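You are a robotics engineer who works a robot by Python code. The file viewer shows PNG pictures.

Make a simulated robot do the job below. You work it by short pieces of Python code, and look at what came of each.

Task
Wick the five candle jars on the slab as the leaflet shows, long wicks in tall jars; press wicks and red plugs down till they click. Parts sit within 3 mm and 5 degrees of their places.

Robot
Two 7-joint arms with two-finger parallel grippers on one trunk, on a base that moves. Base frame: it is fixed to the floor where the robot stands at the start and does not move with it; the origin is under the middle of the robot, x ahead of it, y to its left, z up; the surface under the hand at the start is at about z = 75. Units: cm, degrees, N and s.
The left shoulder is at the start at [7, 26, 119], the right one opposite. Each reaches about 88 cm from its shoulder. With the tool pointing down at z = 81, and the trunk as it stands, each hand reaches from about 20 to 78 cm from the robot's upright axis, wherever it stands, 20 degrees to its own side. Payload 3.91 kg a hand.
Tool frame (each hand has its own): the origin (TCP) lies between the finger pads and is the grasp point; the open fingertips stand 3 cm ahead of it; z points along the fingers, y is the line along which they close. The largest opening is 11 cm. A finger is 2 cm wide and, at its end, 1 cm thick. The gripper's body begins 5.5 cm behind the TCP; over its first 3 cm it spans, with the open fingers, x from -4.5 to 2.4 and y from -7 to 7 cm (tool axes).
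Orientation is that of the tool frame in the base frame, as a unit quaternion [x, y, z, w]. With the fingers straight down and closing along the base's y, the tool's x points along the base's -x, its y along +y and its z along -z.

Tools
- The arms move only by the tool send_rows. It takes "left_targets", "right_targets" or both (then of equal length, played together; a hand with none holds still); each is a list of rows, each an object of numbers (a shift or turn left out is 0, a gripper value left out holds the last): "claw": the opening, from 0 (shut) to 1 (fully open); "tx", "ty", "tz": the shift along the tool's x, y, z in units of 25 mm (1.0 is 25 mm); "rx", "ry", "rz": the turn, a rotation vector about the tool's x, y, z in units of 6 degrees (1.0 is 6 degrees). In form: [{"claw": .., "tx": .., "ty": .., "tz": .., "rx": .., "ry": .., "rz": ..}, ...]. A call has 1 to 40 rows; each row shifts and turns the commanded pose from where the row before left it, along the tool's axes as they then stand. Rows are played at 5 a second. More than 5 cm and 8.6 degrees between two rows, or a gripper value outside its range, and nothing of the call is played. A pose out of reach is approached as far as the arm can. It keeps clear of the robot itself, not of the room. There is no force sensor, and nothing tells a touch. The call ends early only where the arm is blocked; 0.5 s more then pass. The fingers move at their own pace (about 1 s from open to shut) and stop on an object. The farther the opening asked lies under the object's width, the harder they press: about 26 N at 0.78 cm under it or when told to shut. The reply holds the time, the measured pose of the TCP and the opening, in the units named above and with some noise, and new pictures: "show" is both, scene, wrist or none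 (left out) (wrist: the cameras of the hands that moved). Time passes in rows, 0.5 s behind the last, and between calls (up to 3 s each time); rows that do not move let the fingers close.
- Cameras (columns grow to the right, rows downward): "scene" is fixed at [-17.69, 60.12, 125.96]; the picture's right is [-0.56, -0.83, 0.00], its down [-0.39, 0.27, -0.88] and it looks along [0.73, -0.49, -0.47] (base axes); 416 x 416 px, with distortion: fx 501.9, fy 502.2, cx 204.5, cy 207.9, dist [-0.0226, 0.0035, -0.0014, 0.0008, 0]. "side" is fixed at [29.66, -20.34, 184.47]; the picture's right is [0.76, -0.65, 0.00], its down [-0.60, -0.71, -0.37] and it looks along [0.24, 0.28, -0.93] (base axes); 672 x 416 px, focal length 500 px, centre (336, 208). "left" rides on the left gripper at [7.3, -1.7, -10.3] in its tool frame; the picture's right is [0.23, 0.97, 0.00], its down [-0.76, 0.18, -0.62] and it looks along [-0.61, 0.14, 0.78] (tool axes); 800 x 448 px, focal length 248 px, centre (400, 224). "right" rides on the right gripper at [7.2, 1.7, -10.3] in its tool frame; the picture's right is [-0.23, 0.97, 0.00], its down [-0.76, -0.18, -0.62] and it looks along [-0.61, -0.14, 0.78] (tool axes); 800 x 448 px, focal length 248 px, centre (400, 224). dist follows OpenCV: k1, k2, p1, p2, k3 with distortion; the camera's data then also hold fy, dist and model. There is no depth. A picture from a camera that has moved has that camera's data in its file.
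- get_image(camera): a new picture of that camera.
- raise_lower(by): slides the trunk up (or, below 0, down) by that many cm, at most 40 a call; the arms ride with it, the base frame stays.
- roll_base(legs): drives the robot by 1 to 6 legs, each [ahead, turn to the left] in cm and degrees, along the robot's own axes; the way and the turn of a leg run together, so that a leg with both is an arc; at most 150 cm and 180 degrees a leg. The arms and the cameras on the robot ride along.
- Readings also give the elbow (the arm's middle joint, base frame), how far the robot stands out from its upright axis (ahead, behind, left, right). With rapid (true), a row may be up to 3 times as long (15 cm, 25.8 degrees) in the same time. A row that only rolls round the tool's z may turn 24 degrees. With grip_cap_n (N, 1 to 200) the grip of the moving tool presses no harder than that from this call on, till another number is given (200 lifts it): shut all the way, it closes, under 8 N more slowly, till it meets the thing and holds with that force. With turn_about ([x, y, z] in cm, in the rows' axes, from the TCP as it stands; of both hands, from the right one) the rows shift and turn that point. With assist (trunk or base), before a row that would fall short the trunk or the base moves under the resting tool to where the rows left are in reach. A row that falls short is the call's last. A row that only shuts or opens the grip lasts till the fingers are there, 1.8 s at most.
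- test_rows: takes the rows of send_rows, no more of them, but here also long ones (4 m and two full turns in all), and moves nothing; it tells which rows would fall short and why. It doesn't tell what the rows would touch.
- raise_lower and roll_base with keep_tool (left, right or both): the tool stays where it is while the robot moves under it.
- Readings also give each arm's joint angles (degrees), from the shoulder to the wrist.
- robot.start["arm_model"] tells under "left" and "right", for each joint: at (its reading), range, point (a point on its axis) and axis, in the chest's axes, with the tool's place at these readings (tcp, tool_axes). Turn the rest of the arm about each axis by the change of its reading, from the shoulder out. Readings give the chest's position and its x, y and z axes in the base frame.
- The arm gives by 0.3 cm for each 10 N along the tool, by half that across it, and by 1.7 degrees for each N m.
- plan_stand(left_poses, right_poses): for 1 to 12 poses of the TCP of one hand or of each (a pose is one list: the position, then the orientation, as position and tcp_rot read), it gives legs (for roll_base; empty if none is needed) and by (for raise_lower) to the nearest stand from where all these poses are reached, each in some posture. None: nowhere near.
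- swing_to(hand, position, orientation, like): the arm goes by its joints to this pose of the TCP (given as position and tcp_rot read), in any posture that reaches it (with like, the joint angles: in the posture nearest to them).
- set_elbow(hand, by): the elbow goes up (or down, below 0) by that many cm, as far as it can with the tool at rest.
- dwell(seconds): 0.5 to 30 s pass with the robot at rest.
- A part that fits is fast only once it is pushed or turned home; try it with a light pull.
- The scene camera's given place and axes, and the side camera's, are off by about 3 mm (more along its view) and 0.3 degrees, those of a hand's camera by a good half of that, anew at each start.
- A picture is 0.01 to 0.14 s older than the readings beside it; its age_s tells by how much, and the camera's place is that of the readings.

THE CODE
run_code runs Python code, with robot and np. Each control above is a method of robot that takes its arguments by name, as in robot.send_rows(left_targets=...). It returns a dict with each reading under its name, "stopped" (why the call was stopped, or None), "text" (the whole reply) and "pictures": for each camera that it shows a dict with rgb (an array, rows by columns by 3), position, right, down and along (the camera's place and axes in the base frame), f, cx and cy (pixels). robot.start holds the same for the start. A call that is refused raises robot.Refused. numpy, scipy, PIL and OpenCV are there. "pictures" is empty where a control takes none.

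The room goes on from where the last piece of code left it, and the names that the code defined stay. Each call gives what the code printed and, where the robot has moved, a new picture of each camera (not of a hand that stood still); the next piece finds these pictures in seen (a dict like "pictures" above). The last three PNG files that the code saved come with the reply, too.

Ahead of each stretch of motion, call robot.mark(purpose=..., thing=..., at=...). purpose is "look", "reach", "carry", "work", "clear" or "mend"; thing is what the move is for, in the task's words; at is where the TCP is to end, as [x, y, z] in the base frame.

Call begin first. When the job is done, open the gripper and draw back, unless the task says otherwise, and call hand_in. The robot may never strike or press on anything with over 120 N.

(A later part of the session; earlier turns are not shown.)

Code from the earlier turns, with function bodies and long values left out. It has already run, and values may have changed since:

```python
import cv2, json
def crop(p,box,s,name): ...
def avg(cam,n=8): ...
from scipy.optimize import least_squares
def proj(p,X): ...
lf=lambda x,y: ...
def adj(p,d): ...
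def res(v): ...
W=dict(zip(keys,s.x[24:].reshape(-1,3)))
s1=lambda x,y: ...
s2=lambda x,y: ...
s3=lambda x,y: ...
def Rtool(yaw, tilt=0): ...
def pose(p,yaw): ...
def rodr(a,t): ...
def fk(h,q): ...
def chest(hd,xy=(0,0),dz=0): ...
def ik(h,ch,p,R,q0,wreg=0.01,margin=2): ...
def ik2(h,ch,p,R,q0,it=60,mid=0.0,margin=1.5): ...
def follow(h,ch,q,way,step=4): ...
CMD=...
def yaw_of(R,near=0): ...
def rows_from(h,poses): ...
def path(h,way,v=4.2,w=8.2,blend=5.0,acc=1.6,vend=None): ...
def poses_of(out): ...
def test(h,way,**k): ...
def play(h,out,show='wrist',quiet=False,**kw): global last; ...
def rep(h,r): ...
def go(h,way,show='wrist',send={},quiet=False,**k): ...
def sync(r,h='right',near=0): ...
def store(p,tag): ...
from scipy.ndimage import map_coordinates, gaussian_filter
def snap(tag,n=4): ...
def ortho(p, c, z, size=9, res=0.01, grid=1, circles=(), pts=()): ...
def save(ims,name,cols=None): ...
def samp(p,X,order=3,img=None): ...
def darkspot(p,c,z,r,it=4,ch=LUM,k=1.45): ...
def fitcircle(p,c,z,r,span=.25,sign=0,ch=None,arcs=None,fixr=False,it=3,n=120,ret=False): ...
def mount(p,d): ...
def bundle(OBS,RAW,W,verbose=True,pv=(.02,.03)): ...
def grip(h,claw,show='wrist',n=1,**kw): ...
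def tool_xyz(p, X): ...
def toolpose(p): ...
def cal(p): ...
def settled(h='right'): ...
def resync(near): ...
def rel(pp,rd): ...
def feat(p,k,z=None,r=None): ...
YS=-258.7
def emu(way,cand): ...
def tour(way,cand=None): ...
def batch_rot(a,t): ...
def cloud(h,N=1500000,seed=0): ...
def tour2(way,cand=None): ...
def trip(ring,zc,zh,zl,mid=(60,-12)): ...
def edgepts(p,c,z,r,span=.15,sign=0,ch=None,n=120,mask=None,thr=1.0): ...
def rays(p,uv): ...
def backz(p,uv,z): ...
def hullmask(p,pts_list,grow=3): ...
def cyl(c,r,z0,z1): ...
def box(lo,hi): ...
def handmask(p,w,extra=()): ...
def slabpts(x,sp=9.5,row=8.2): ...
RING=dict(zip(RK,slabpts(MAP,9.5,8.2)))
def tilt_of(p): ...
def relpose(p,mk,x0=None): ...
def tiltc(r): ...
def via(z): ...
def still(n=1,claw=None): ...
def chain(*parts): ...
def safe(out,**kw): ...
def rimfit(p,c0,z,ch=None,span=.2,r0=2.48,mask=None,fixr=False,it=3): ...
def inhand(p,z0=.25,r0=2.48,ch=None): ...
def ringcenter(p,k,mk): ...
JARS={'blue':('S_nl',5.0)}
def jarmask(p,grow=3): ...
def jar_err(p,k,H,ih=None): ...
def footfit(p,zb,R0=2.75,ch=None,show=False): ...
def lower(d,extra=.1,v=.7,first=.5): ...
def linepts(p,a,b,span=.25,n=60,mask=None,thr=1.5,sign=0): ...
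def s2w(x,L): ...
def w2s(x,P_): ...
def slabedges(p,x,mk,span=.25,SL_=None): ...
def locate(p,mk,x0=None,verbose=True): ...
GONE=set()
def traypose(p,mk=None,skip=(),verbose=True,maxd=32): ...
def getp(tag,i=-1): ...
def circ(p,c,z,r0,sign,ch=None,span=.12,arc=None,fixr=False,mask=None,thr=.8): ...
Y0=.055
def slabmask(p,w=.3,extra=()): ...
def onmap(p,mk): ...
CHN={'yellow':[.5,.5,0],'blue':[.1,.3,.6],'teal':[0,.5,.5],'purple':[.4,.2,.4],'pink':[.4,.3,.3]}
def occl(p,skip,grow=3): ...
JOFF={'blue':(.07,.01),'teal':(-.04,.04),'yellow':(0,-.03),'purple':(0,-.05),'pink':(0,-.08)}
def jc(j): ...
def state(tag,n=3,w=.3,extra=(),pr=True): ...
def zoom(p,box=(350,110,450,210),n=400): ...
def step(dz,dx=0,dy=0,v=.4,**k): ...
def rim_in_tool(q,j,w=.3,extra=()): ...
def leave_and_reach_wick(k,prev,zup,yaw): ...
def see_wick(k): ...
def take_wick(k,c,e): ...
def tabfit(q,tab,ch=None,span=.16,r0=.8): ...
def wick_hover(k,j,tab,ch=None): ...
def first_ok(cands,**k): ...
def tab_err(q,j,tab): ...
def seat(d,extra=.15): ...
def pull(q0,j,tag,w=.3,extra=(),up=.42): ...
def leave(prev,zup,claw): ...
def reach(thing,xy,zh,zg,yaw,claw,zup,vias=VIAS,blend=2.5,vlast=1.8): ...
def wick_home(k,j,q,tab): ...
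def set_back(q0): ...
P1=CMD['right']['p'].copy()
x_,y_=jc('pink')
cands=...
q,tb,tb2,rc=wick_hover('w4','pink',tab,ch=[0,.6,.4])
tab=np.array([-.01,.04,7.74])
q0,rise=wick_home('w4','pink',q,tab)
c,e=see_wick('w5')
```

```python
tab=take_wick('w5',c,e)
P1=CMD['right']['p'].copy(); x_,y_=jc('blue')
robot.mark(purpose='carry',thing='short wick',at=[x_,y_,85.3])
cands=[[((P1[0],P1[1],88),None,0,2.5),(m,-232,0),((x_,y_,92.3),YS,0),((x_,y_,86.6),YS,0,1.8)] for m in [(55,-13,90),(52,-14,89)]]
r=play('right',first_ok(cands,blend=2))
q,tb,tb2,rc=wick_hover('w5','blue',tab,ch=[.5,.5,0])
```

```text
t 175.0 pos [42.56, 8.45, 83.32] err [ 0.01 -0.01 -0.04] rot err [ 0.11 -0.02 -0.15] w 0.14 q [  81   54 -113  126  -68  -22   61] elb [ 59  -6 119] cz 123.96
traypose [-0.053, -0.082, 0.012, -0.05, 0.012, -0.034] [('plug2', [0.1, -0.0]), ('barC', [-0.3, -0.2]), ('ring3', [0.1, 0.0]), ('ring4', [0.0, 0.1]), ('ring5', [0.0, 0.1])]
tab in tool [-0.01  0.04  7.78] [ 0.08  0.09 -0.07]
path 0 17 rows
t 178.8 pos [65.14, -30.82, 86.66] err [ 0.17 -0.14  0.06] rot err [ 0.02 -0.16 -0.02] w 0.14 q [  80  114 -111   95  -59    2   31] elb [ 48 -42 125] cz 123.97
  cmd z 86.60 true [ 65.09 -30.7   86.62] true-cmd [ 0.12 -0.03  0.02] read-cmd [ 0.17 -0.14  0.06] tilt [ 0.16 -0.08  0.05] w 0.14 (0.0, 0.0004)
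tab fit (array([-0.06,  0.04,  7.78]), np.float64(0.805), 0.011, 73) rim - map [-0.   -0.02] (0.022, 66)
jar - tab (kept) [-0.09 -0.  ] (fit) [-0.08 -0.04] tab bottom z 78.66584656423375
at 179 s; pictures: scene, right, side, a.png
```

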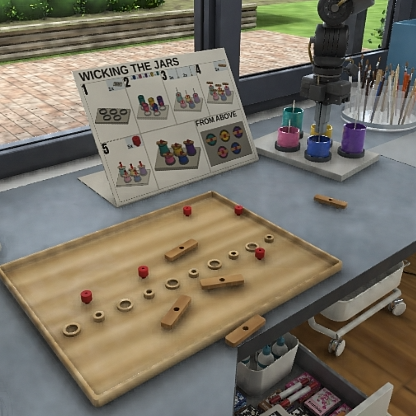

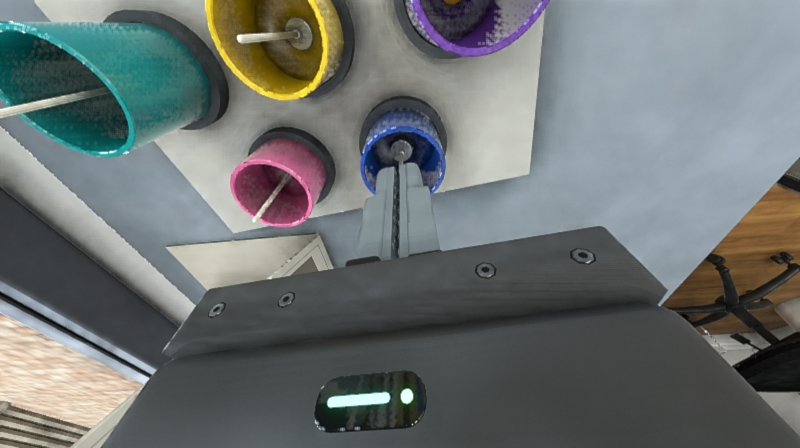

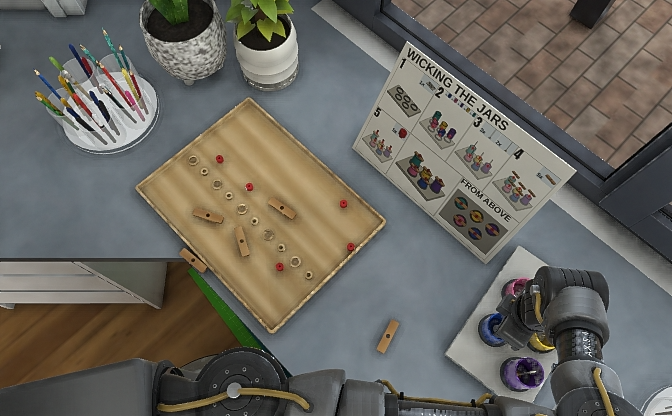

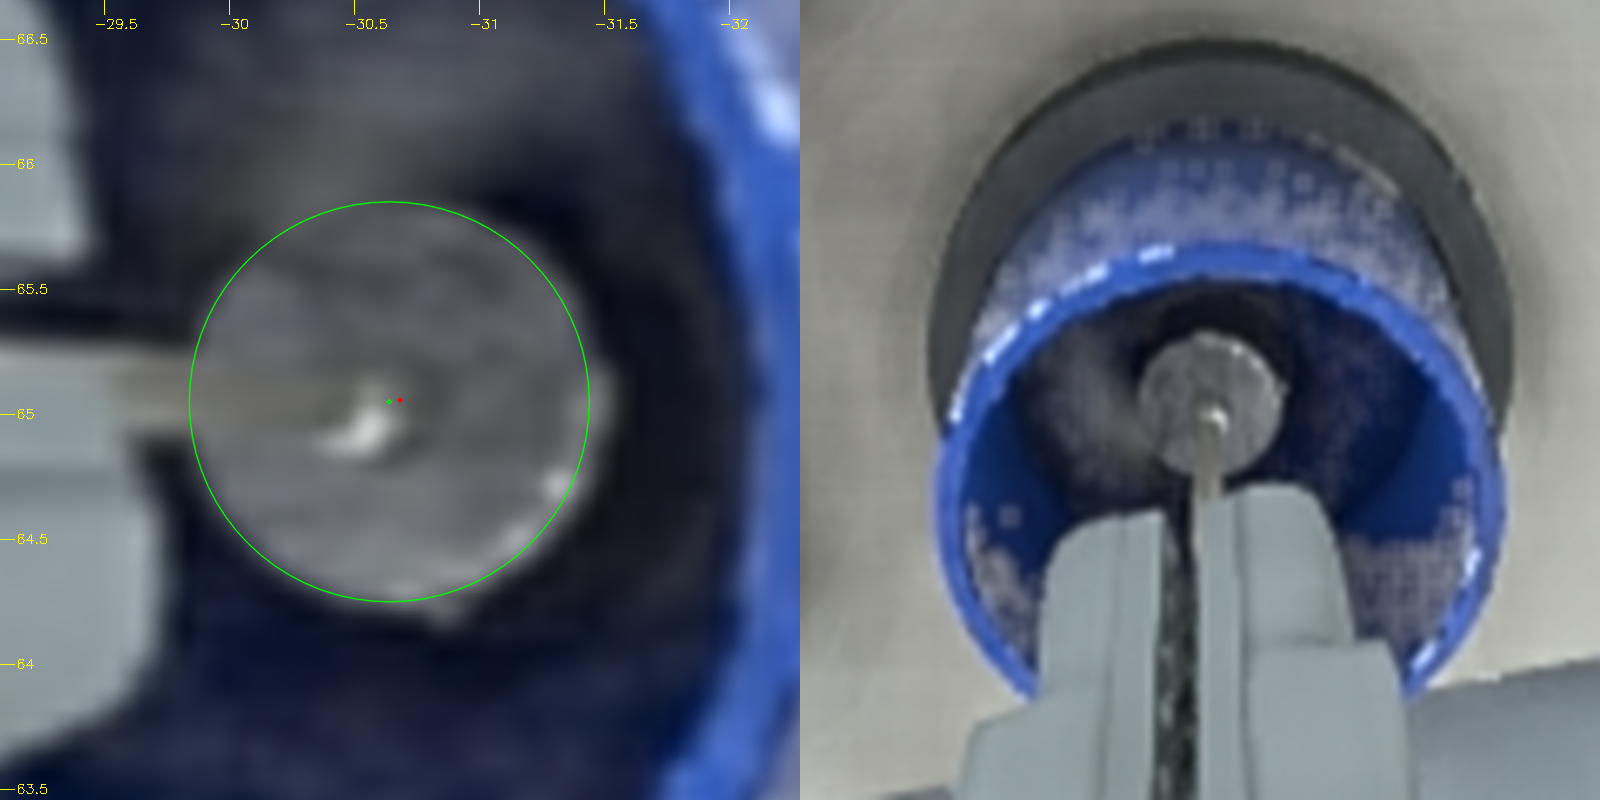

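```python
tab=np.array([-.03,.04,7.78])
q0,rise=wick_home('w5','blue',q,tab)
```

```text
jar - tab [-0.08 -0.03] (rim - map [-0.   -0.02] ) tab bottom z 78.67
  cmd z 85.14 true [ 64.84 -30.66  85.29] true-cmd [-0.04  0.05  0.15] read-cmd [ 0.04 -0.04  0.06] tilt [-0.08 -0.35  0.  ] w 0.14 (0.0, -0.0002)
  jar - tab [ 0.08 -0.04] (rim - map [-0.1  -0.02] ) tab bottom z 77.34
  cmd z 84.49 true [ 64.85 -30.63  85.28] true-cmd [-0.04  0.08  0.79] read-cmd [0.02 0.01 0.67] tilt [ 0.06 -0.39 -0.06] w 0.16 (0.0004, -0.0024)
  jar - tab [ 0.08 -0.09] (rim - map [-0.07 -0.01] ) tab bottom z 77.33
  cmd z 85.67 true [ 64.81 -30.64  85.61] true-cmd [-0.08  0.07 -0.06] read-cmd [-0.03  0.09  0.02] tilt [ 0.01 -0.42  0.06] w 0.16 (0.0, 0.0)
  hand rose 0.33; rim pixel shift [-2.29 -3.23] if it had stayed [-0.47 -2.35] jar rise by size -0.35
at 182 s; pictures: scene, right, side, a.png
```

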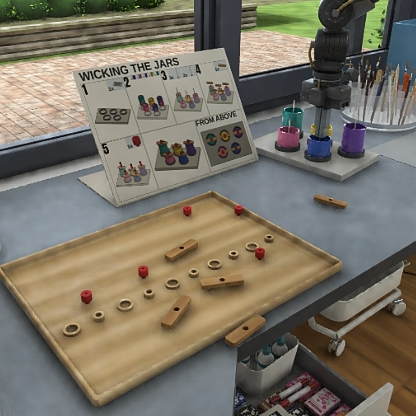

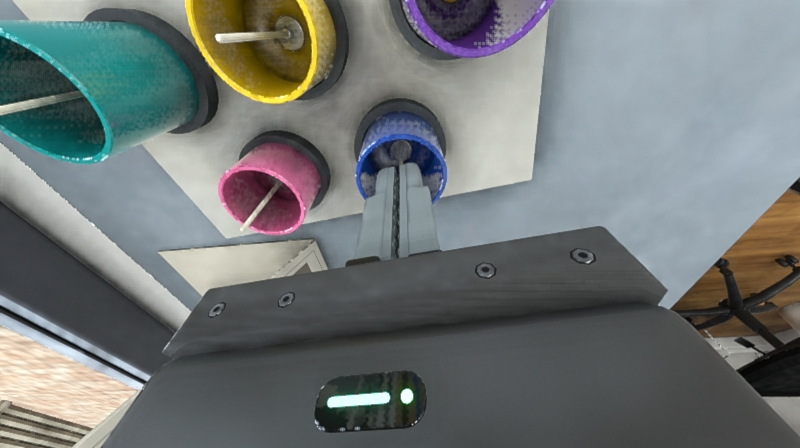

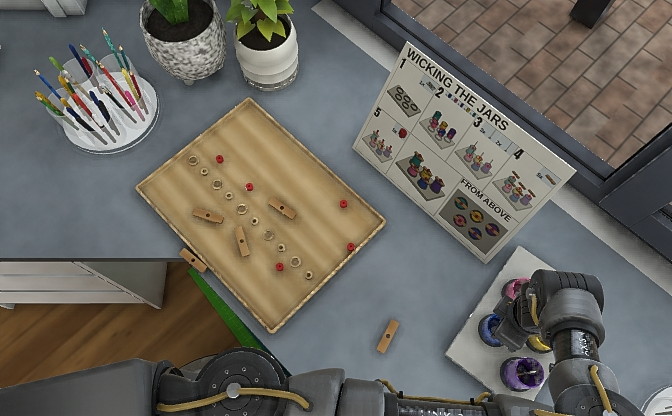

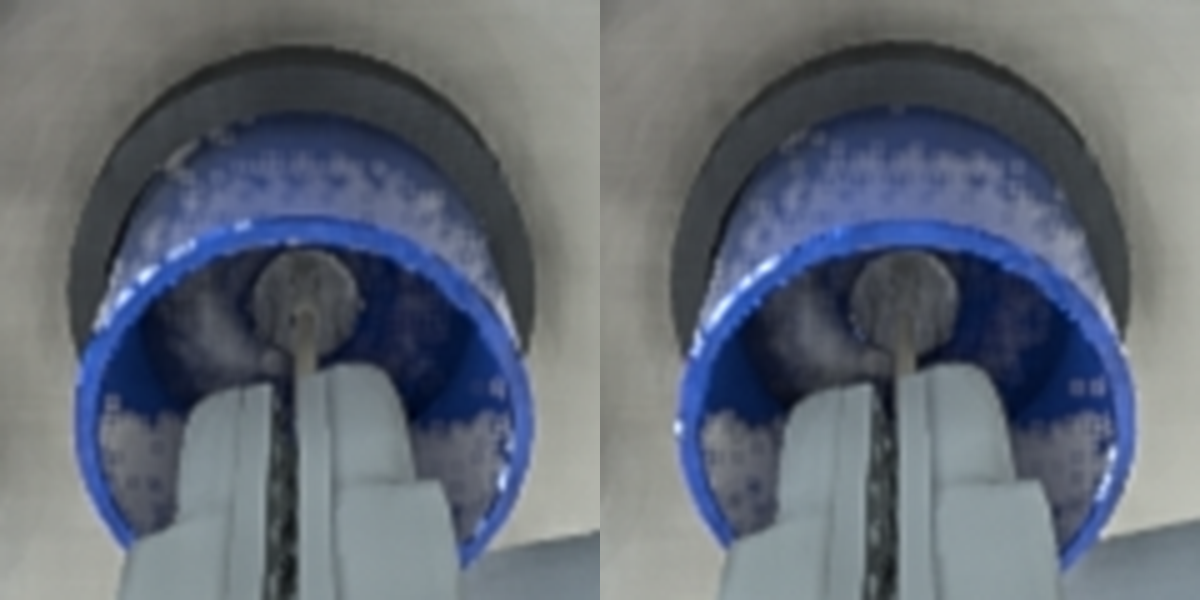

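```python
def barcorners(x,L=7.24,B=1.8,z=None):
    return np.c_[s2w(x,[[L/2,-B/2],[L/2,B/2],[-L/2,B/2],[-L/2,-B/2]]),np.full(4,z)]
def drawpoly(t,c,size,res,P_,col=(0,255,0)):
    pts=np.int32([[(c[1]+size/2-y)/res*16-8,(c[0]+size/2-x)/res*16-8] for x,y in P_[:,:2]]); cv2.polylines(t,[pts],True,col,1,cv2.LINE_AA,4); return t
def barfit(p,x0,z,mask=None,span=.3,verbose=True,thick=1.3):
    """direction from the far long edge (silhouette of the top face); centre from the hole"""
    x=np.array(x0,float)
    for it in range(3):
        x[:2]=darkspot(p,x,z,.42,k=1.6)[0]
        cs=barcorners(x,z=z); cam=w2s(x,p['position'][:2]); side=1 if cam[1]<0 else 3
        uv=linepts(p,cs[side]*.93+cs[(side+1)%4]*.07,cs[side]*.07+cs[(side+1)%4]*.93,span=span*.7**it,mask=mask,thr=.3); E=w2s(x,backz(p,uv,z))
        s=least_squares(lambda a:E[:,1]-a[0]-a[1]*E[:,0],[np.median(E[:,1]),0],loss='cauchy',f_scale=.015); x[2]+=np.degrees(np.arctan(s.x[1]))
    if verbose: print('bar',np.round(x,2).tolist(),'edge at %.2f res %.3f n %d'%(s.x[0],np.median(abs(s.fun)),len(E)))
    return x
BAR={'barA':118,'barB':68,'barC':101,'barD':99,'barE':20}; tiles=[]
for k,tg_ in [('barA','yellow_open'),('barB','w3_open'),('barC','w4_open'),('barD','turn58'),('barE','after_shift'),('barE','pink_open')]:
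    pb=getp(tg_); pb=traypose(pb,handmask(pb,7),verbose=False,maxd=45); x=barfit(pb,[W[k][0],W[k][1],BAR[k]],W[k][2],span=.45); BAR[k]=x[2]
    tiles.append(drawpoly(ortho(pb,x,W[k][2],size=10,res=.02,circles=[(x[0],x[1],.42)]),x,10,.02,barcorners(x,z=0)))
save(tiles,'b.png',3)
```

```text
bar [34.0, 29.9, 122.42] edge at 0.89 res 0.010 n 59
bar [36.23, 19.85, 69.48] edge at 0.90 res 0.012 n 60
bar [48.14, 20.34, 104.37] edge at -0.89 res 0.002 n 60
bar [25.31, 23.46, 101.44] edge at -0.94 res 0.006 n 60
bar [47.32, -16.96, 20.3] edge at -0.90 res 0.004 n 60
bar [47.33, -16.96, 20.53] edge at 0.90 res 0.006 n 60
at 182 s; pictures: b.png
```

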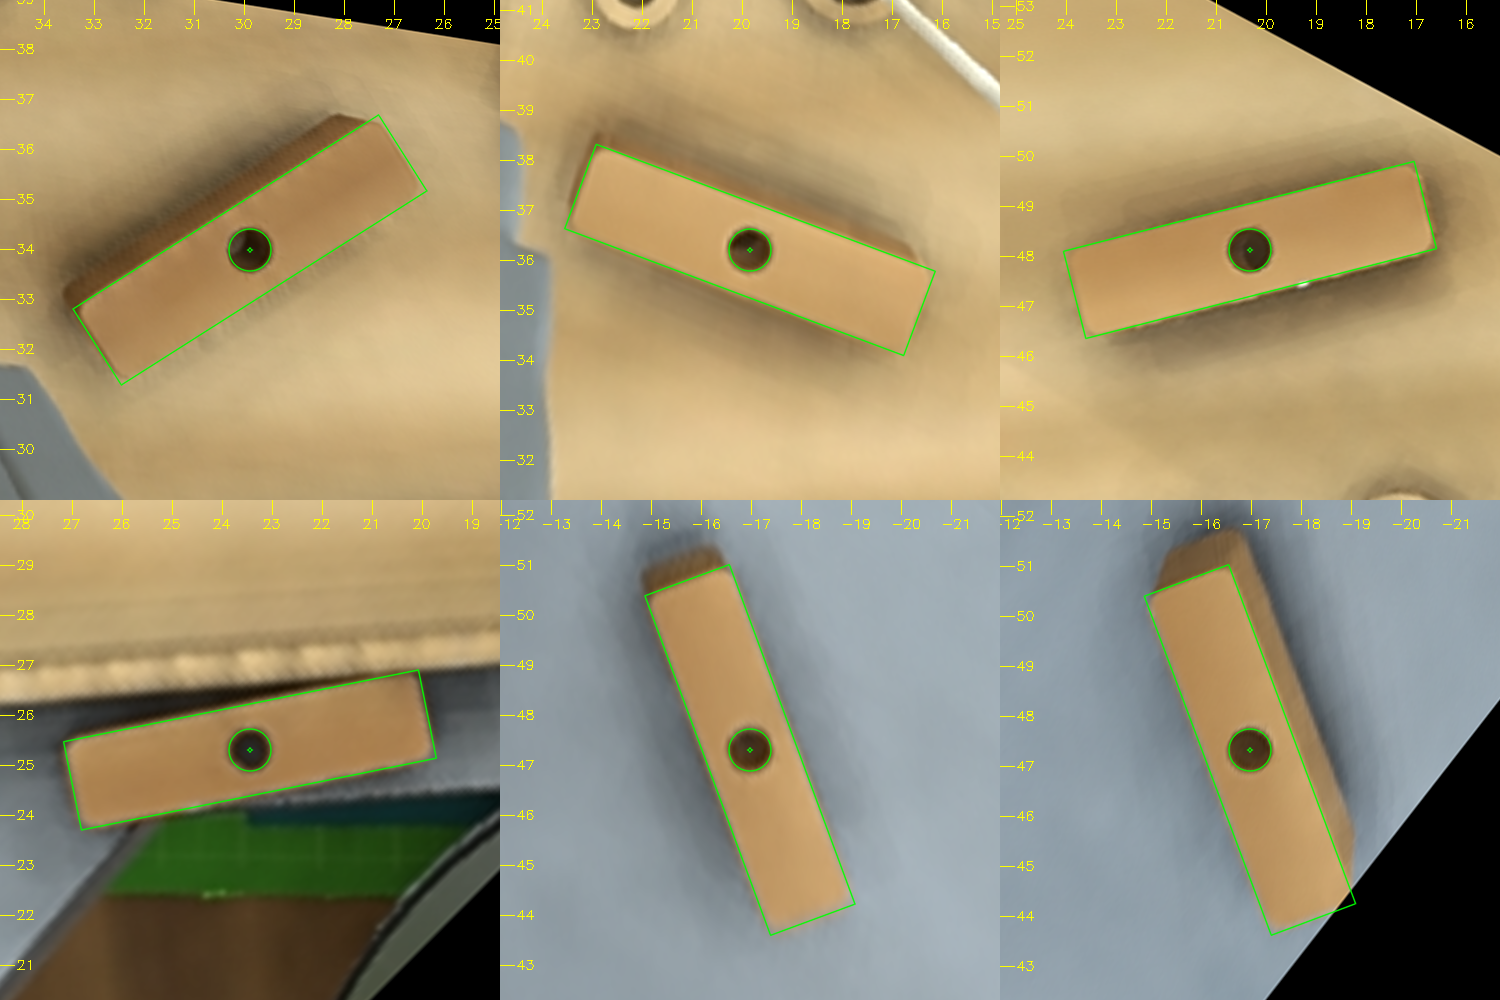

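```python
def ecc_shift(a,b,mask):
    ga,gb=[cv2.GaussianBlur(x['rgb'].astype(np.float32).mean(2) if False else x['rgb'].astype(np.float32)[...,c_],(0,0),.8) for x,c_ in((a,ECH),(b,ECH))]
    yy,xx=np.nonzero(mask); f=lambda d:(map_coordinates(gb,[yy+d[1],xx+d[0]],order=1)-ga[yy,xx]*d[2])
    return least_squares(f,[.01,.01,1.],loss='soft_l1',f_scale=8,diff_step=None,x_scale=[1,1,.05]).x
def arcmask(q,c,z,r0,r1,mk):
    m=np.zeros(q['rgb'].shape[:2],np.uint8); a=np.linspace(0,2*np.pi,60)
    for rr,v in((r1,1),(r0,0)): cv2.fillPoly(m,[np.round(proj(q,np.c_[c[0]+rr*np.cos(a),c[1]+rr*np.sin(a),0*a+z])-.5).astype(np.int32)],v)
    return (m>0)&~mk
qa=q0; qb=onmap(getp('w5_pull'),slabmask(getp('w5_pull'))); ECH=2
print('blue rim',ecc_shift(qa,qb,arcmask(qa,jc('blue'),82.02,2.25,3.0,handmask(qa,.3))))
print('blue ring',ecc_shift(qa,qb,arcmask(qa,RING['S_nl'],77.6,3.2,3.9,slabmask(qa))))
ECH=0; print('pink rim',ecc_shift(qa,qb,arcmask(qa,jc('pink'),82.02,2.25,3.0,handmask(qa,.3))))
for qq in (qa,qb):
    for z in (82.02,82.35): print(z,rimfit(qq,jc('blue')+[-.08,0],z,mask=handmask(qq,.3),span=.15,ch=CHN['blue']))
```

```text
slab [71.443, -37.749, 11.687, 78.232] res 0.008 n 183
blue rim [0.41 0.4  1.06]
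blue ring [-0.33 -0.3   1.04]
pink rim [ 1.49 -2.77  1.02]
82.02 (array([ 64.86, -30.6 ]), np.float64(2.5573948054379745), 0.009, 60)
82.35 (array([ 64.85, -30.79]), np.float64(2.4941897514828146), 0.01, 60)
82.02 (array([ 64.79, -30.39]), np.float64(2.6305042211563485), 0.013, 59)
82.35 (array([ 64.78, -30.57]), np.float64(2.567287959682884), 0.015, 59)
at 182 s; pictures: none, as the robot has not moved
```

```python
BAR['barE']=20.4
set_back(q0); qq=state('w5_set',3); leave('short wick',90,.2)
P0=CMD['right']['p'].copy(); k='barE'; yaw=BAR[k]+90-360; x_,y_=W[k][:2]+[.05,-.03]
robot.mark(purpose='reach',thing='bar',at=[x_,y_,78.3])
out=first_ok([[((P0[0],P0[1],89.5),YS,None,2.5),((55,-22,88),-254,.6),((x_,y_,84),yaw,.79),((x_,y_,78.3),yaw,.79,1.6)]],blend=2)
r=play('right',out)
def see_bar(k,w=8.7):
    p=cal(snap(k+'_open',4)); z=W[k][2]
    pb=traypose(p,handmask(p,w),maxd=45); x=barfit(pb,[W[k][0],W[k][1],BAR[k]],z); e=tool_xyz(pb,np.r_[x[:2],z]); ty=toolpose(pb)[1][:,1]
    da=(x[2]-np.degrees(np.arctan2(ty[1],ty[0]))+90)%180-90
    print('hole in tool',e,'angle %.2f'%da,'true-cmd',toolpose(pb)[0]-CMD['right']['p'],tilt_of(pb))
    save([zoom(p,(280,110,520,260),1400)],'a.png'); return e,da
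e,da=see_bar(k)
```

```text
cmd z 85.15 true [ 64.85 -30.63  85.29] true-cmd [-0.04  0.08  0.14] read-cmd [ 0.08 -0.14  0.13] tilt [-0.01 -0.2   0.01] w 0.16 (-0.0001, 0.0003)
path 0 12 rows
t 186.4 pos [47.25, -17.04, 78.25] err [-0.13 -0.05 -0.05] rot err [-0.16 -0.03  0.22] w 8.73 q [  72   94 -134  127  -34  -31   58] elb [ 55 -32 122] cz 124.15
traypose [-0.038, -0.149, -0.052, -0.016, 0.005, 0.004] [('barE', [0.0, -0.0])]
bar [47.33, -16.95, 20.26] edge at 0.91 res 0.005 n 60
hole in tool [-0.02 -0.    2.24] angle -0.32 true-cmd [-0.04  0.01  0.19] [ 0.04 -0.02  0.19]
at 186 s; pictures: scene, right, side, a.png
```

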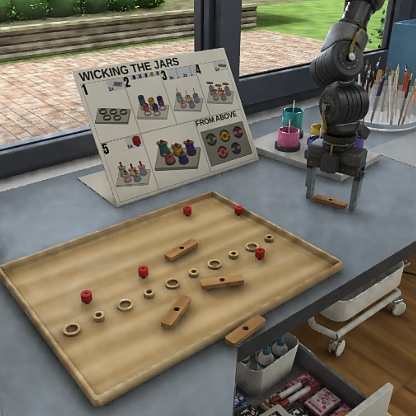

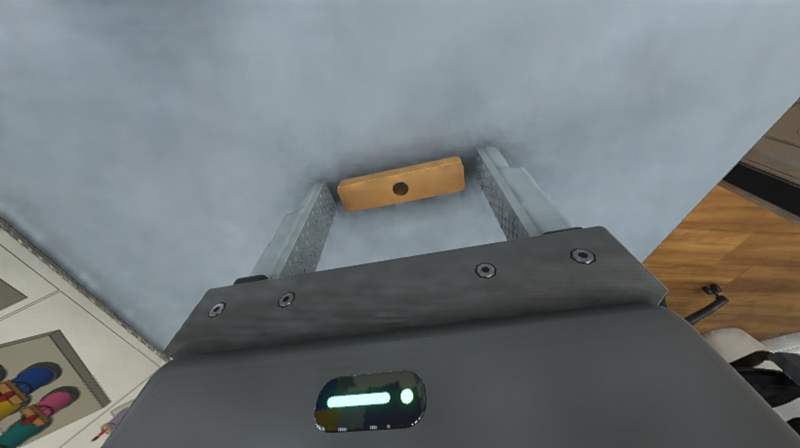

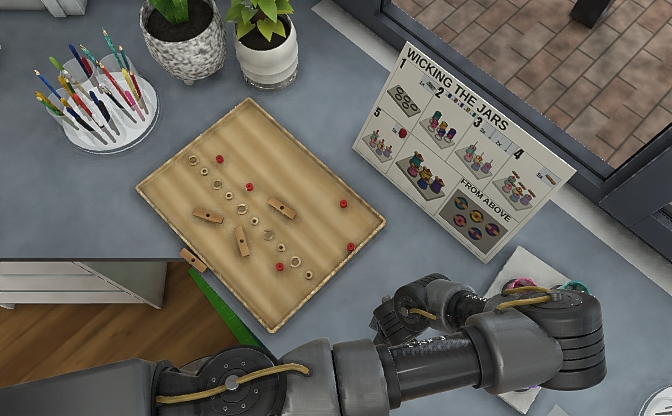

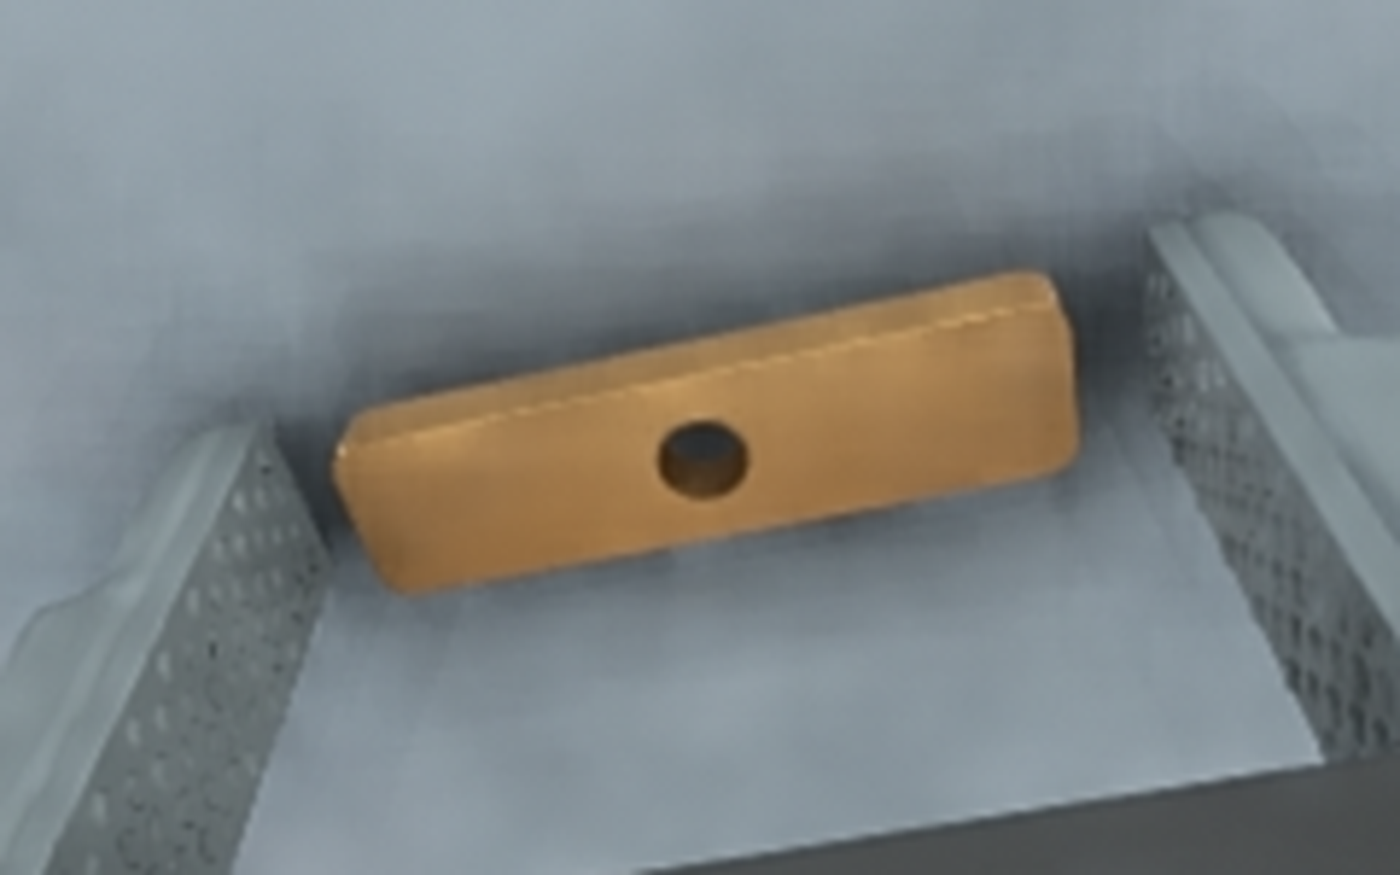

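```python
def bar_ends(p,x,z,mask=None):
    """half lengths at the two ends; an end face that is turned to the camera is skipped"""
    cs=barcorners(x,L=7.2,B=1.3,z=z); cam=w2s(x,p['position'][:2]); o=[]
    for i,sg in((0,1),(2,-1)):
        if cam[0]*sg>3.6: o.append(np.nan); continue
        uv=linepts(p,cs[i],cs[i+1],span=.2,n=20,mask=mask,thr=.3); o.append(np.median(w2s(x,backz(p,uv,z))[:,0]) if len(uv)>5 else np.nan)
    return np.array(o)
for k_,tg_ in [('barA','w1_open'),('barB','w3_open'),('barC','w4_open'),('barC','w4_grip'),('barB','w2_open'),('barE','barE_open')]:
    pb=getp(tg_); pb=traypose(pb,handmask(pb,7),verbose=False,maxd=45); x=barfit(pb,[W[k_][0],W[k_][1],BAR[k_]],W[k_][2],verbose=False); print(k_,tg_,np.round(bar_ends(pb,x,W[k_][2]),3).tolist())
# wick shafts against their jars
def shaft(q,j,zs,mask=None,c=None):
    """lateral offsets of the white shaft from the vertical through c, seen from q"""
    c=jc(j) if c is None else c; dd=c-q['position'][:2]; dd/=np.linalg.norm(dd); nn=np.array([-dd[1],dd[0]]); s=np.linspace(-.55,.55,89); out=[]
    for z in zs:
        X=np.c_[c[0]+nn[0]*s,c[1]+nn[1]*s,0*s+z]; uv=proj(q,X[44])[0]
        if not(6<uv[0]<794 and 5<uv[1]<443) or (mask is not None and mask[int(uv[1]),int(uv[0])]): continue
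        v=np.mean([samp(q,X+[0,0,dz]) for dz in(-.08,0,.08)],0); bg=(v[:10].mean(0)+v[-10:].mean(0))/2
        if np.linalg.norm(v[:10].mean(0)-v[-10:].mean(0))>45: continue
        g=v.min(1)-(np.linspace(v[:10].min(1).mean(),v[-10:].min(1).mean(),89))
        if g.max()<35: continue
        w=np.clip((g/np.percentile(g,88)-.25)/.4,0,1); out.append((z,(w*s).sum()/w.sum(),w.sum()*(s[1]-s[0])))
    return nn,np.array(out)
ims=[]
for tg_ in ['w3_hover','w3_b','w4_hover','w4_b','w5_hover','w5_set','w2_hover']:
    qq=getp(tg_); qq=onmap(qq,slabmask(qq))
    for j,(kk,H) in JARS.items():
        if tg_[:2]=={'yellow':'w1','teal':'w2','purple':'w3','pink':'w4','blue':'w5'}[j] or tg_[1]<{'yellow':'1','teal':'2','purple':'3','pink':'4','blue':'5'}[j]: continue
        mk=handmask(qq,.3)
        if len(edgepts(qq,jc(j),77.02+H,2.48,mask=mk,thr=0)[0])<50: continue
        f=rimfit(qq,jc(j),77.02+H,mask=mk,span=.2,ch=CHN[j],fixr=True); top=77.02+H+2.75
        nn,o=shaft(qq,j,np.arange(top-6.5,top-.1,.25),mk,f[0])
        if len(o)>3: print('   ',tg_,j,'rim-map',f[0]-jc(j),'n',nn,'low %.2f@%.1f high %.2f@%.1f width %.2f'%(o[:3,1].mean(),o[:3,0].mean()-top,o[-3:,1].mean(),o[-3:,0].mean()-top,np.median(o[:,2])))
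```

```text
barA w1_open [nan, -3.588]
barB w3_open [nan, -3.6]
barC w4_open [3.549, nan]
barC w4_grip [3.549, nan]
barB w2_open [nan, -3.604]
barE barE_open [3.65, -3.641]
slab [71.227, -37.893, 11.674, 78.242] res 0.017 n 240
    w3_hover teal rim-map [-0.11 -0.13] n [-0.51  0.86] low -0.01@-3.8 high -0.02@-0.8 width 0.33
    w3_hover yellow rim-map [-0.05 -0.09] n [-0.69  0.72] low 0.01@-4.2 high -0.01@-0.5 width 0.32
slab [71.244, -37.717, 11.799, 78.325] res 0.019 n 206
    w3_b teal rim-map [-0.14 -0.12] n [-0.51  0.86] low 0.06@-4.5 high -0.06@-0.8 width 0.33
    w3_b yellow rim-map [-0.05 -0.08] n [-0.69  0.72] low -0.01@-5.0 high -0.01@-0.5 width 0.33
slab [71.465, -37.697, 11.709, 78.129] res 0.016 n 223
    w4_hover teal rim-map [-0.07 -0.09] n [-0.05  1.  ] low 0.01@-5.0 high -0.02@-0.5 width 0.31
slab [71.333, -37.808, 11.781, 78.233] res 0.013 n 240
    w4_b teal rim-map [-0.06 -0.07] n [-0.06  1.  ] low 0.01@-5.2 high -0.02@-0.5 width 0.30
slab [71.346, -37.727, 11.762, 78.108] res 0.009 n 212
    w5_hover teal rim-map [-0.13 -0.09] n [-0.14  0.99] low 0.00@-3.8 high 0.00@-1.5 width 0.30
    w5_hover yellow rim-map [-0.08 -0.05] n [-0.04  1.  ] low -0.04@-4.8 high 0.00@-0.5 width 0.31
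    w5_hover pink rim-map [-0.02 -0.06] n [-0.7   0.71] low 0.02@-5.7 high 0.01@-0.5 width 0.32
slab [71.266, -37.822, 11.663, 78.197] res 0.012 n 230
    w5_set teal rim-map [-0.11 -0.08] n [-0.13  0.99] low 0.00@-3.8 high -0.00@-2.8 width 0.29
    w5_set yellow rim-map [-0.06 -0.04] n [-0.02  1.  ] low -0.03@-4.9 high 0.00@-0.5 width 0.31
    w5_set pink rim-map [-0.01 -0.04] n [-0.69  0.73] low 0.00@-5.0 high -0.03@-0.8 width 0.31
slab [71.243, -37.733, 11.765, 78.157] res 0.015 n 218
    w2_hover yellow rim-map [-0.01 -0.06] n [-0.51 -0.86] low 0.01@-5.8 high 0.00@-0.5 width 0.34
at 186 s; pictures: none, as the robot has not moved
```

```python
JOFF.update(teal=(-.05,-.06),yellow=(-.03,-.08),pink=(0,-.11),blue=(-.02,0),purple=(.02,-.08))
YS=-258.34
def bar_depth(k):
    pb=getp(k+'_open'); z=W[k][2]; x=barfit(pb,[W[k][0],W[k][1],BAR[k]],z,verbose=False); h=bar_ends(pb,x,z); ratio=(h[0]-h[1])/2/3.597
    X=pb['position']+(np.r_[x[:2],z]-pb['position'])/ratio; e=tool_xyz(pb,X); print('half lengths',h,'hole in tool',e); return e
def bar_inhand(q,e):
    t_,R_=toolpose(q); X=t_+R_@e; ty=R_[:,1]; a=np.degrees(np.arctan2(ty[1],ty[0]))
    x=barfit(q,[X[0],X[1],a],X[2],verbose=False); return tool_xyz(q,np.r_[x[:2],X[2]]),(x[2]-a+90)%180-90,x
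def barx(e): return [box((e[0]-1,-3.7,e[2]),(e[0]+1,3.7,e[2]+1.3))]
WICKTOP=lambda j:77.02+JARS[j][1]+2.75
def bar_err(tag,j,e,n=4,show=True):
    q=state(tag,n,7.1,barx(e)); h,da,x=bar_inhand(q,e); t_,R_=toolpose(q); mk=handmask(q,7.1,barx(e)); H=77.02+JARS[j][1]
    f=rimfit(q,jc(j),H,mask=mk,span=.22,ch=CHN[j],fixr=True); nn,o=shaft(q,j,np.arange(H-4.5,H+2.6,.2),mk,f[0])
    c=f[0]+(nn*np.median(o[:,1]) if len(o)>3 else 0); b=t_+R_@(h+[0,0,.8]); d=np.r_[c-b[:2],H-b[2]]
    print('  hole in tool',h,'bar dir %.2f'%(x[2]%180),'rim-map',f[0]-jc(j),f[2:],'shaft',np.round(np.median(o[:,1]),3) if len(o)>3 else None,len(o),'-> jar - bar',d)
    if show: save([zoom(q,(290,70,510,250),1100)],'a.png')
    return q,d
def carry_bar(k,j,e,mids,zc=91.5):
    r=safe(still(1,0.),show='none'); GONE.add(k)
    P1=CMD['right']['p'].copy(); y0=CMD['right']['yaw']; x_,y_=jc(j)-Rtool(YS).apply([e[0],Y0,0])[:2]; zh=WICKTOP(j)+e[2]+.8+.55
    robot.mark(purpose='carry',thing='bar',at=[x_,y_,zh-3.3]); c=[]
    for ms in mids:
        pts=[np.r_[P1[:2],P1[2]+5.5]]+[np.array(m,float) for m in ms]+[np.array([x_,y_,max(zc,zh+1.8)])]
        s=np.r_[0,np.cumsum([np.linalg.norm((a-b)[:2]) for a,b in zip(pts[:-1],pts[1:])])]
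        c.append([(a,y0+(YS-y0)*si/s[-1],0,2.5 if i==0 else 4.2) for i,(a,si) in enumerate(zip(pts,s))]+[((x_,y_,zh),YS,0,1.5)])
    return play('right',first_ok(c,blend=2))
e=bar_depth('barE')
r=carry_bar('barE','yellow',e,[[(56,-24,90.5)],[(57,-22,89)]])
q,d=bar_err('barE_hover','yellow',e)
```

```text
half lengths [ 3.67 -3.66] hole in tool [0.07 0.02 2.08]
t 187.9 pos [47.28, -17.03, 78.23] err [-0.1  -0.04 -0.07] rot err [-0.16 -0.03  0.22] w 7.14 q [  72   94 -134  127  -34  -31   58] elb [ 56 -32 123] cz 124.15
path 0 14 rows
t 191.1 pos [71.13, -37.65, 88.36] err [-0.09  0.11  0.16] rot err [0.16 0.02 0.2 ] w 7.14 q [  70  110 -109   73  -55   17   18] elb [ 50 -39 127] cz 124.06
  cmd z 88.20 true [ 71.09 -37.63  88.37] true-cmd [-0.13  0.12  0.18] read-cmd [-0.09  0.11  0.16] tilt [ 0.29 -0.07  0.26] w 7.14 (0.0, 0.0003)
  hole in tool [-0.06  0.02  2.08] bar dir 11.57 rim-map [-0.01 -0.03] (0.012, 63) shaft 0.008 16 -> jar - bar [ 0.1  -0.3  -3.47]
at 191 s; pictures: scene, right, side, a.png
```

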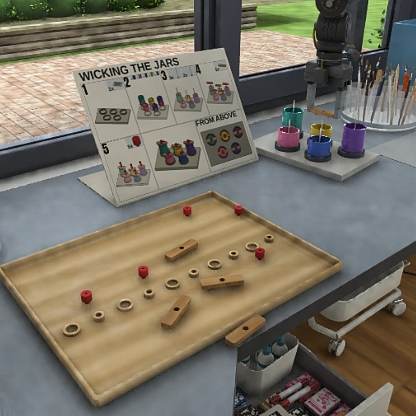

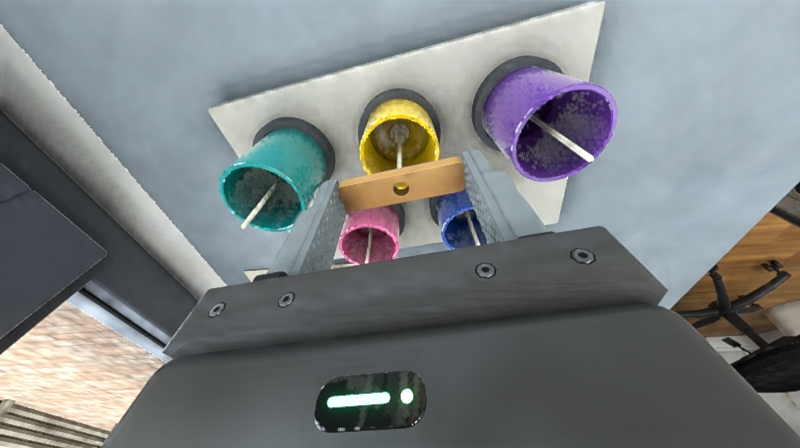

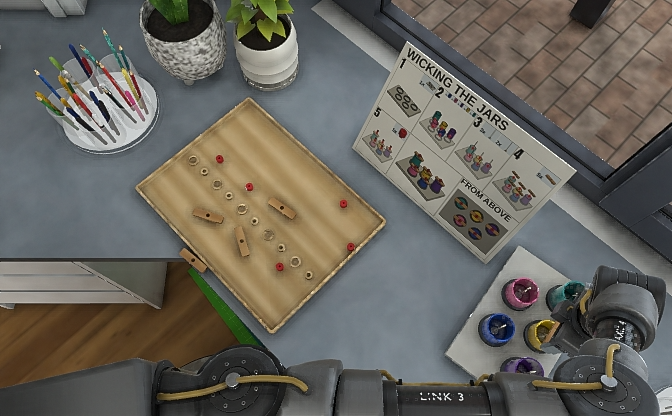

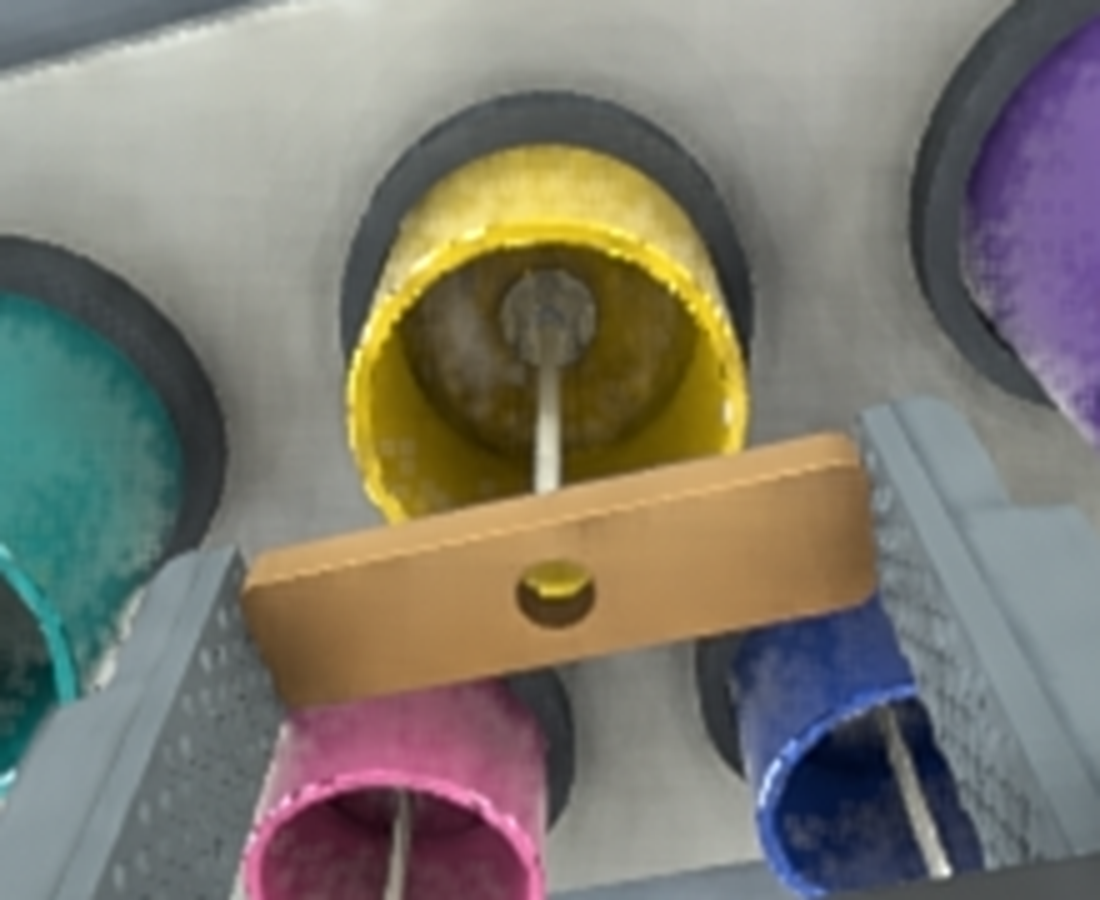

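```python
def bar_inhand(q,e,dbg=False):
    t_,R_=toolpose(q); X=t_+R_@e; ty=R_[:,1]; a=np.degrees(np.arctan2(ty[1],ty[0])); x=np.array([X[0],X[1],a]); z=X[2]
    cam=w2s(x,q['position'][:2]); side=1 if cam[1]<0 else 3; sg=1 if cam[1]<0 else -1
    for it in range(3):
        cs=barcorners(x,L=6.4,z=z); uv=linepts(q,cs[side],cs[(side+1)%4],span=.2,thr=.3); E=w2s(x,backz(q,uv,z))
        s=least_squares(lambda a:E[:,1]-a[0]-a[1]*E[:,0],[np.median(E[:,1]),0],loss='cauchy',f_scale=.015)
        f=circ(q,x,z,.42,0,span=.13,fixr=True,thr=.3); h=w2s(x,f[0])
        if dbg: print('edge',s.x[0]-sg*.9,'hole',h,f[2:])
        x=np.r_[s2w(x,[h[0],(s.x[0]-sg*.9+h[1])/2]),x[2]+np.degrees(np.arctan(s.x[1]))]
    return tool_xyz(q,np.r_[x[:2],z]),(x[2]-a+90)%180-90,x
print(bar_inhand(q,e,True))
q,d=bar_err('barE_hover','yellow',e,show=False)
```

```text
edge -0.02361587398074172 hole [0.   0.02] (0.036, 120)
edge -0.021855056864270694 hole [-0.    0.02] (0.036, 120)
edge -0.022039765017330737 hole [0.   0.02] (0.036, 120)
(array([0.07, 0.02, 2.08]), np.float64(-0.37645739680209545), array([  71.09,  -37.7 , -168.45]))
  cmd z 88.20 true [ 71.09 -37.63  88.37] true-cmd [-0.13  0.12  0.18] read-cmd [-0.09  0.11  0.16] tilt [ 0.29 -0.07  0.26] w 7.14 (0.0, 0.0003)
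  hole in tool [0.04 0.04 2.08] bar dir 11.52 rim-map [-0.01 -0.03] (0.012, 63) shaft 0.008 16 -> jar - bar [ 0.09 -0.2  -3.48]
at 191 s; pictures: none, as the robot has not moved
```

```python
def down(d,dz,first=.35,v=.7):
    P0=CMD['right']['p'].copy()
    return play('right',path('right',[(P0+[d[0],d[1],-first],None,None,.3),(P0+[d[0],d[1],dz],None,None,v)],v=v,blend=.15,acc=.4),show='none',quiet=True)
down(d,d[2]+.75)
q,d=bar_err('barE_low','yellow',e)
sc_=avg('scene',5); crop(sc_,(270,95,380,175),10,'b.png')
```

```text
cmd z 85.47 true [ 71.23 -37.84  85.55] true-cmd [-0.08  0.12  0.08] read-cmd [ 0.05 -0.11  0.05] tilt [ 0.32 -0.04  0.3 ] w 7.14 (-0.0001, 0.0003)
  hole in tool [0.07 0.07 2.08] bar dir 11.78 rim-map [ 0.02 -0.03] (0.015, 53) shaft None 2 -> jar - bar [ 0.03  0.03 -0.65]
at 193 s; pictures: scene, right, side, a.png, b.png
```

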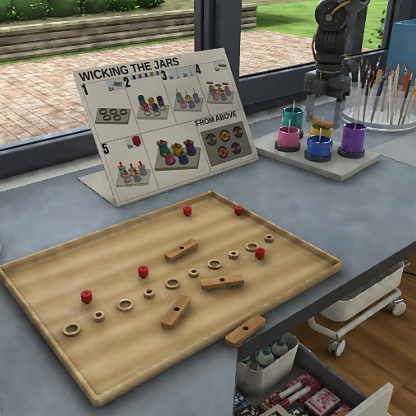

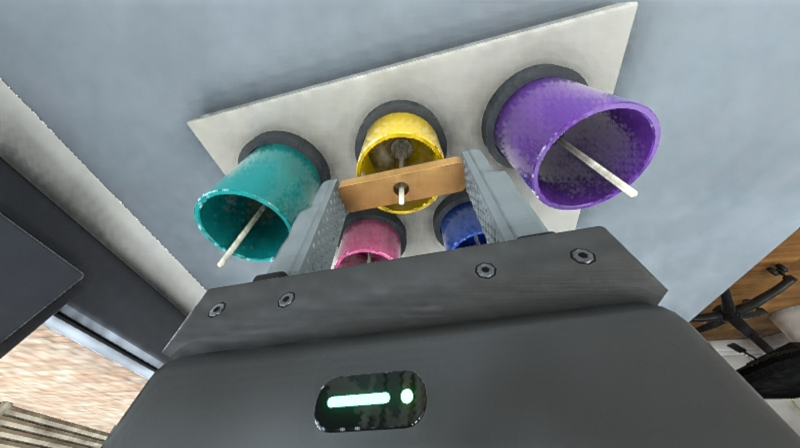

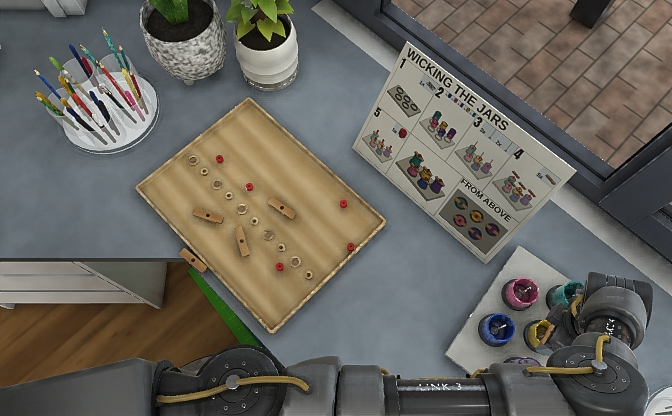

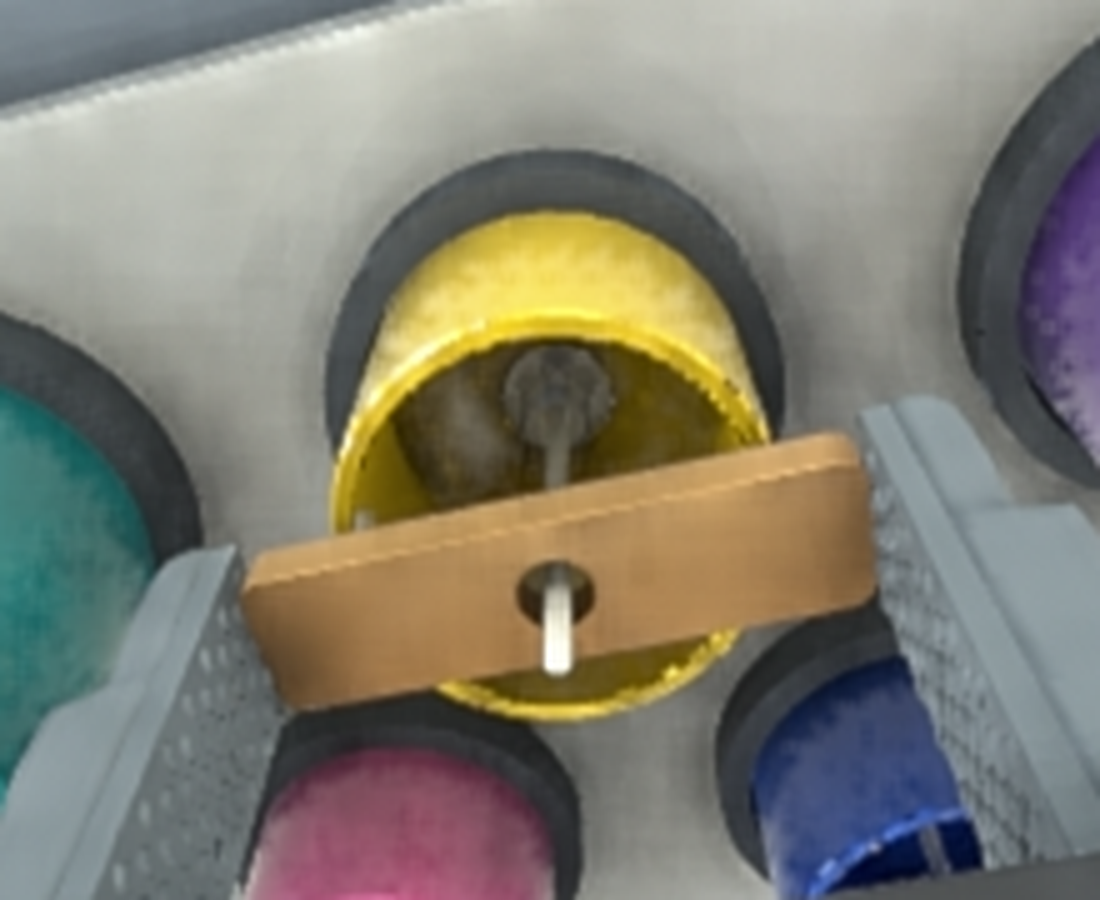

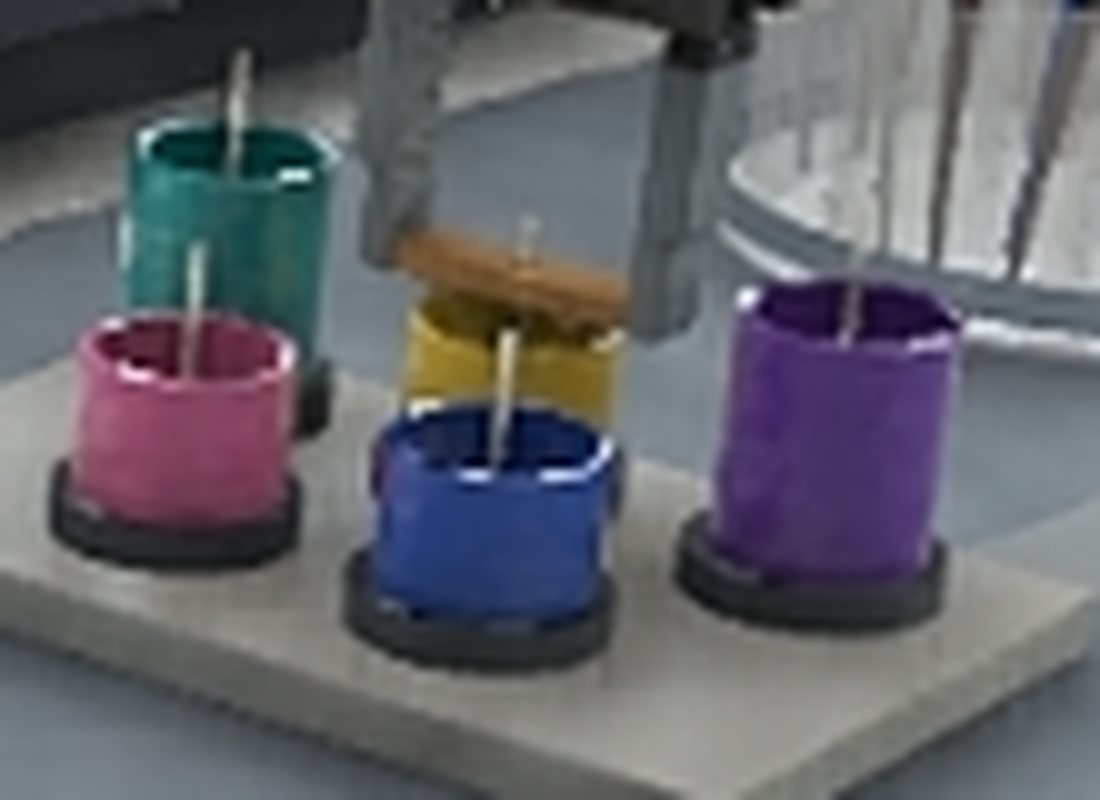

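```python
down([d[0]*.5,d[1]*.5],d[2]-.2,first=.1,v=.35)
q,d=bar_err('barE_down','yellow',e)
```

```text
cmd z 84.62 true [ 71.23 -37.92  84.89] true-cmd [-0.1   0.03  0.27] read-cmd [-0.03 -0.05  0.3 ] tilt [ 0.32 -0.22  0.23] w 7.14 (0.0, -0.0003)
  hole in tool [0.06 0.03 2.08] bar dir 11.75 rim-map [-0.04 -0.01] (0.015, 64) shaft -0.015 4 -> jar - bar [-0.07  0.11  0.  ]
at 194 s; pictures: scene, right, side, a.png
```

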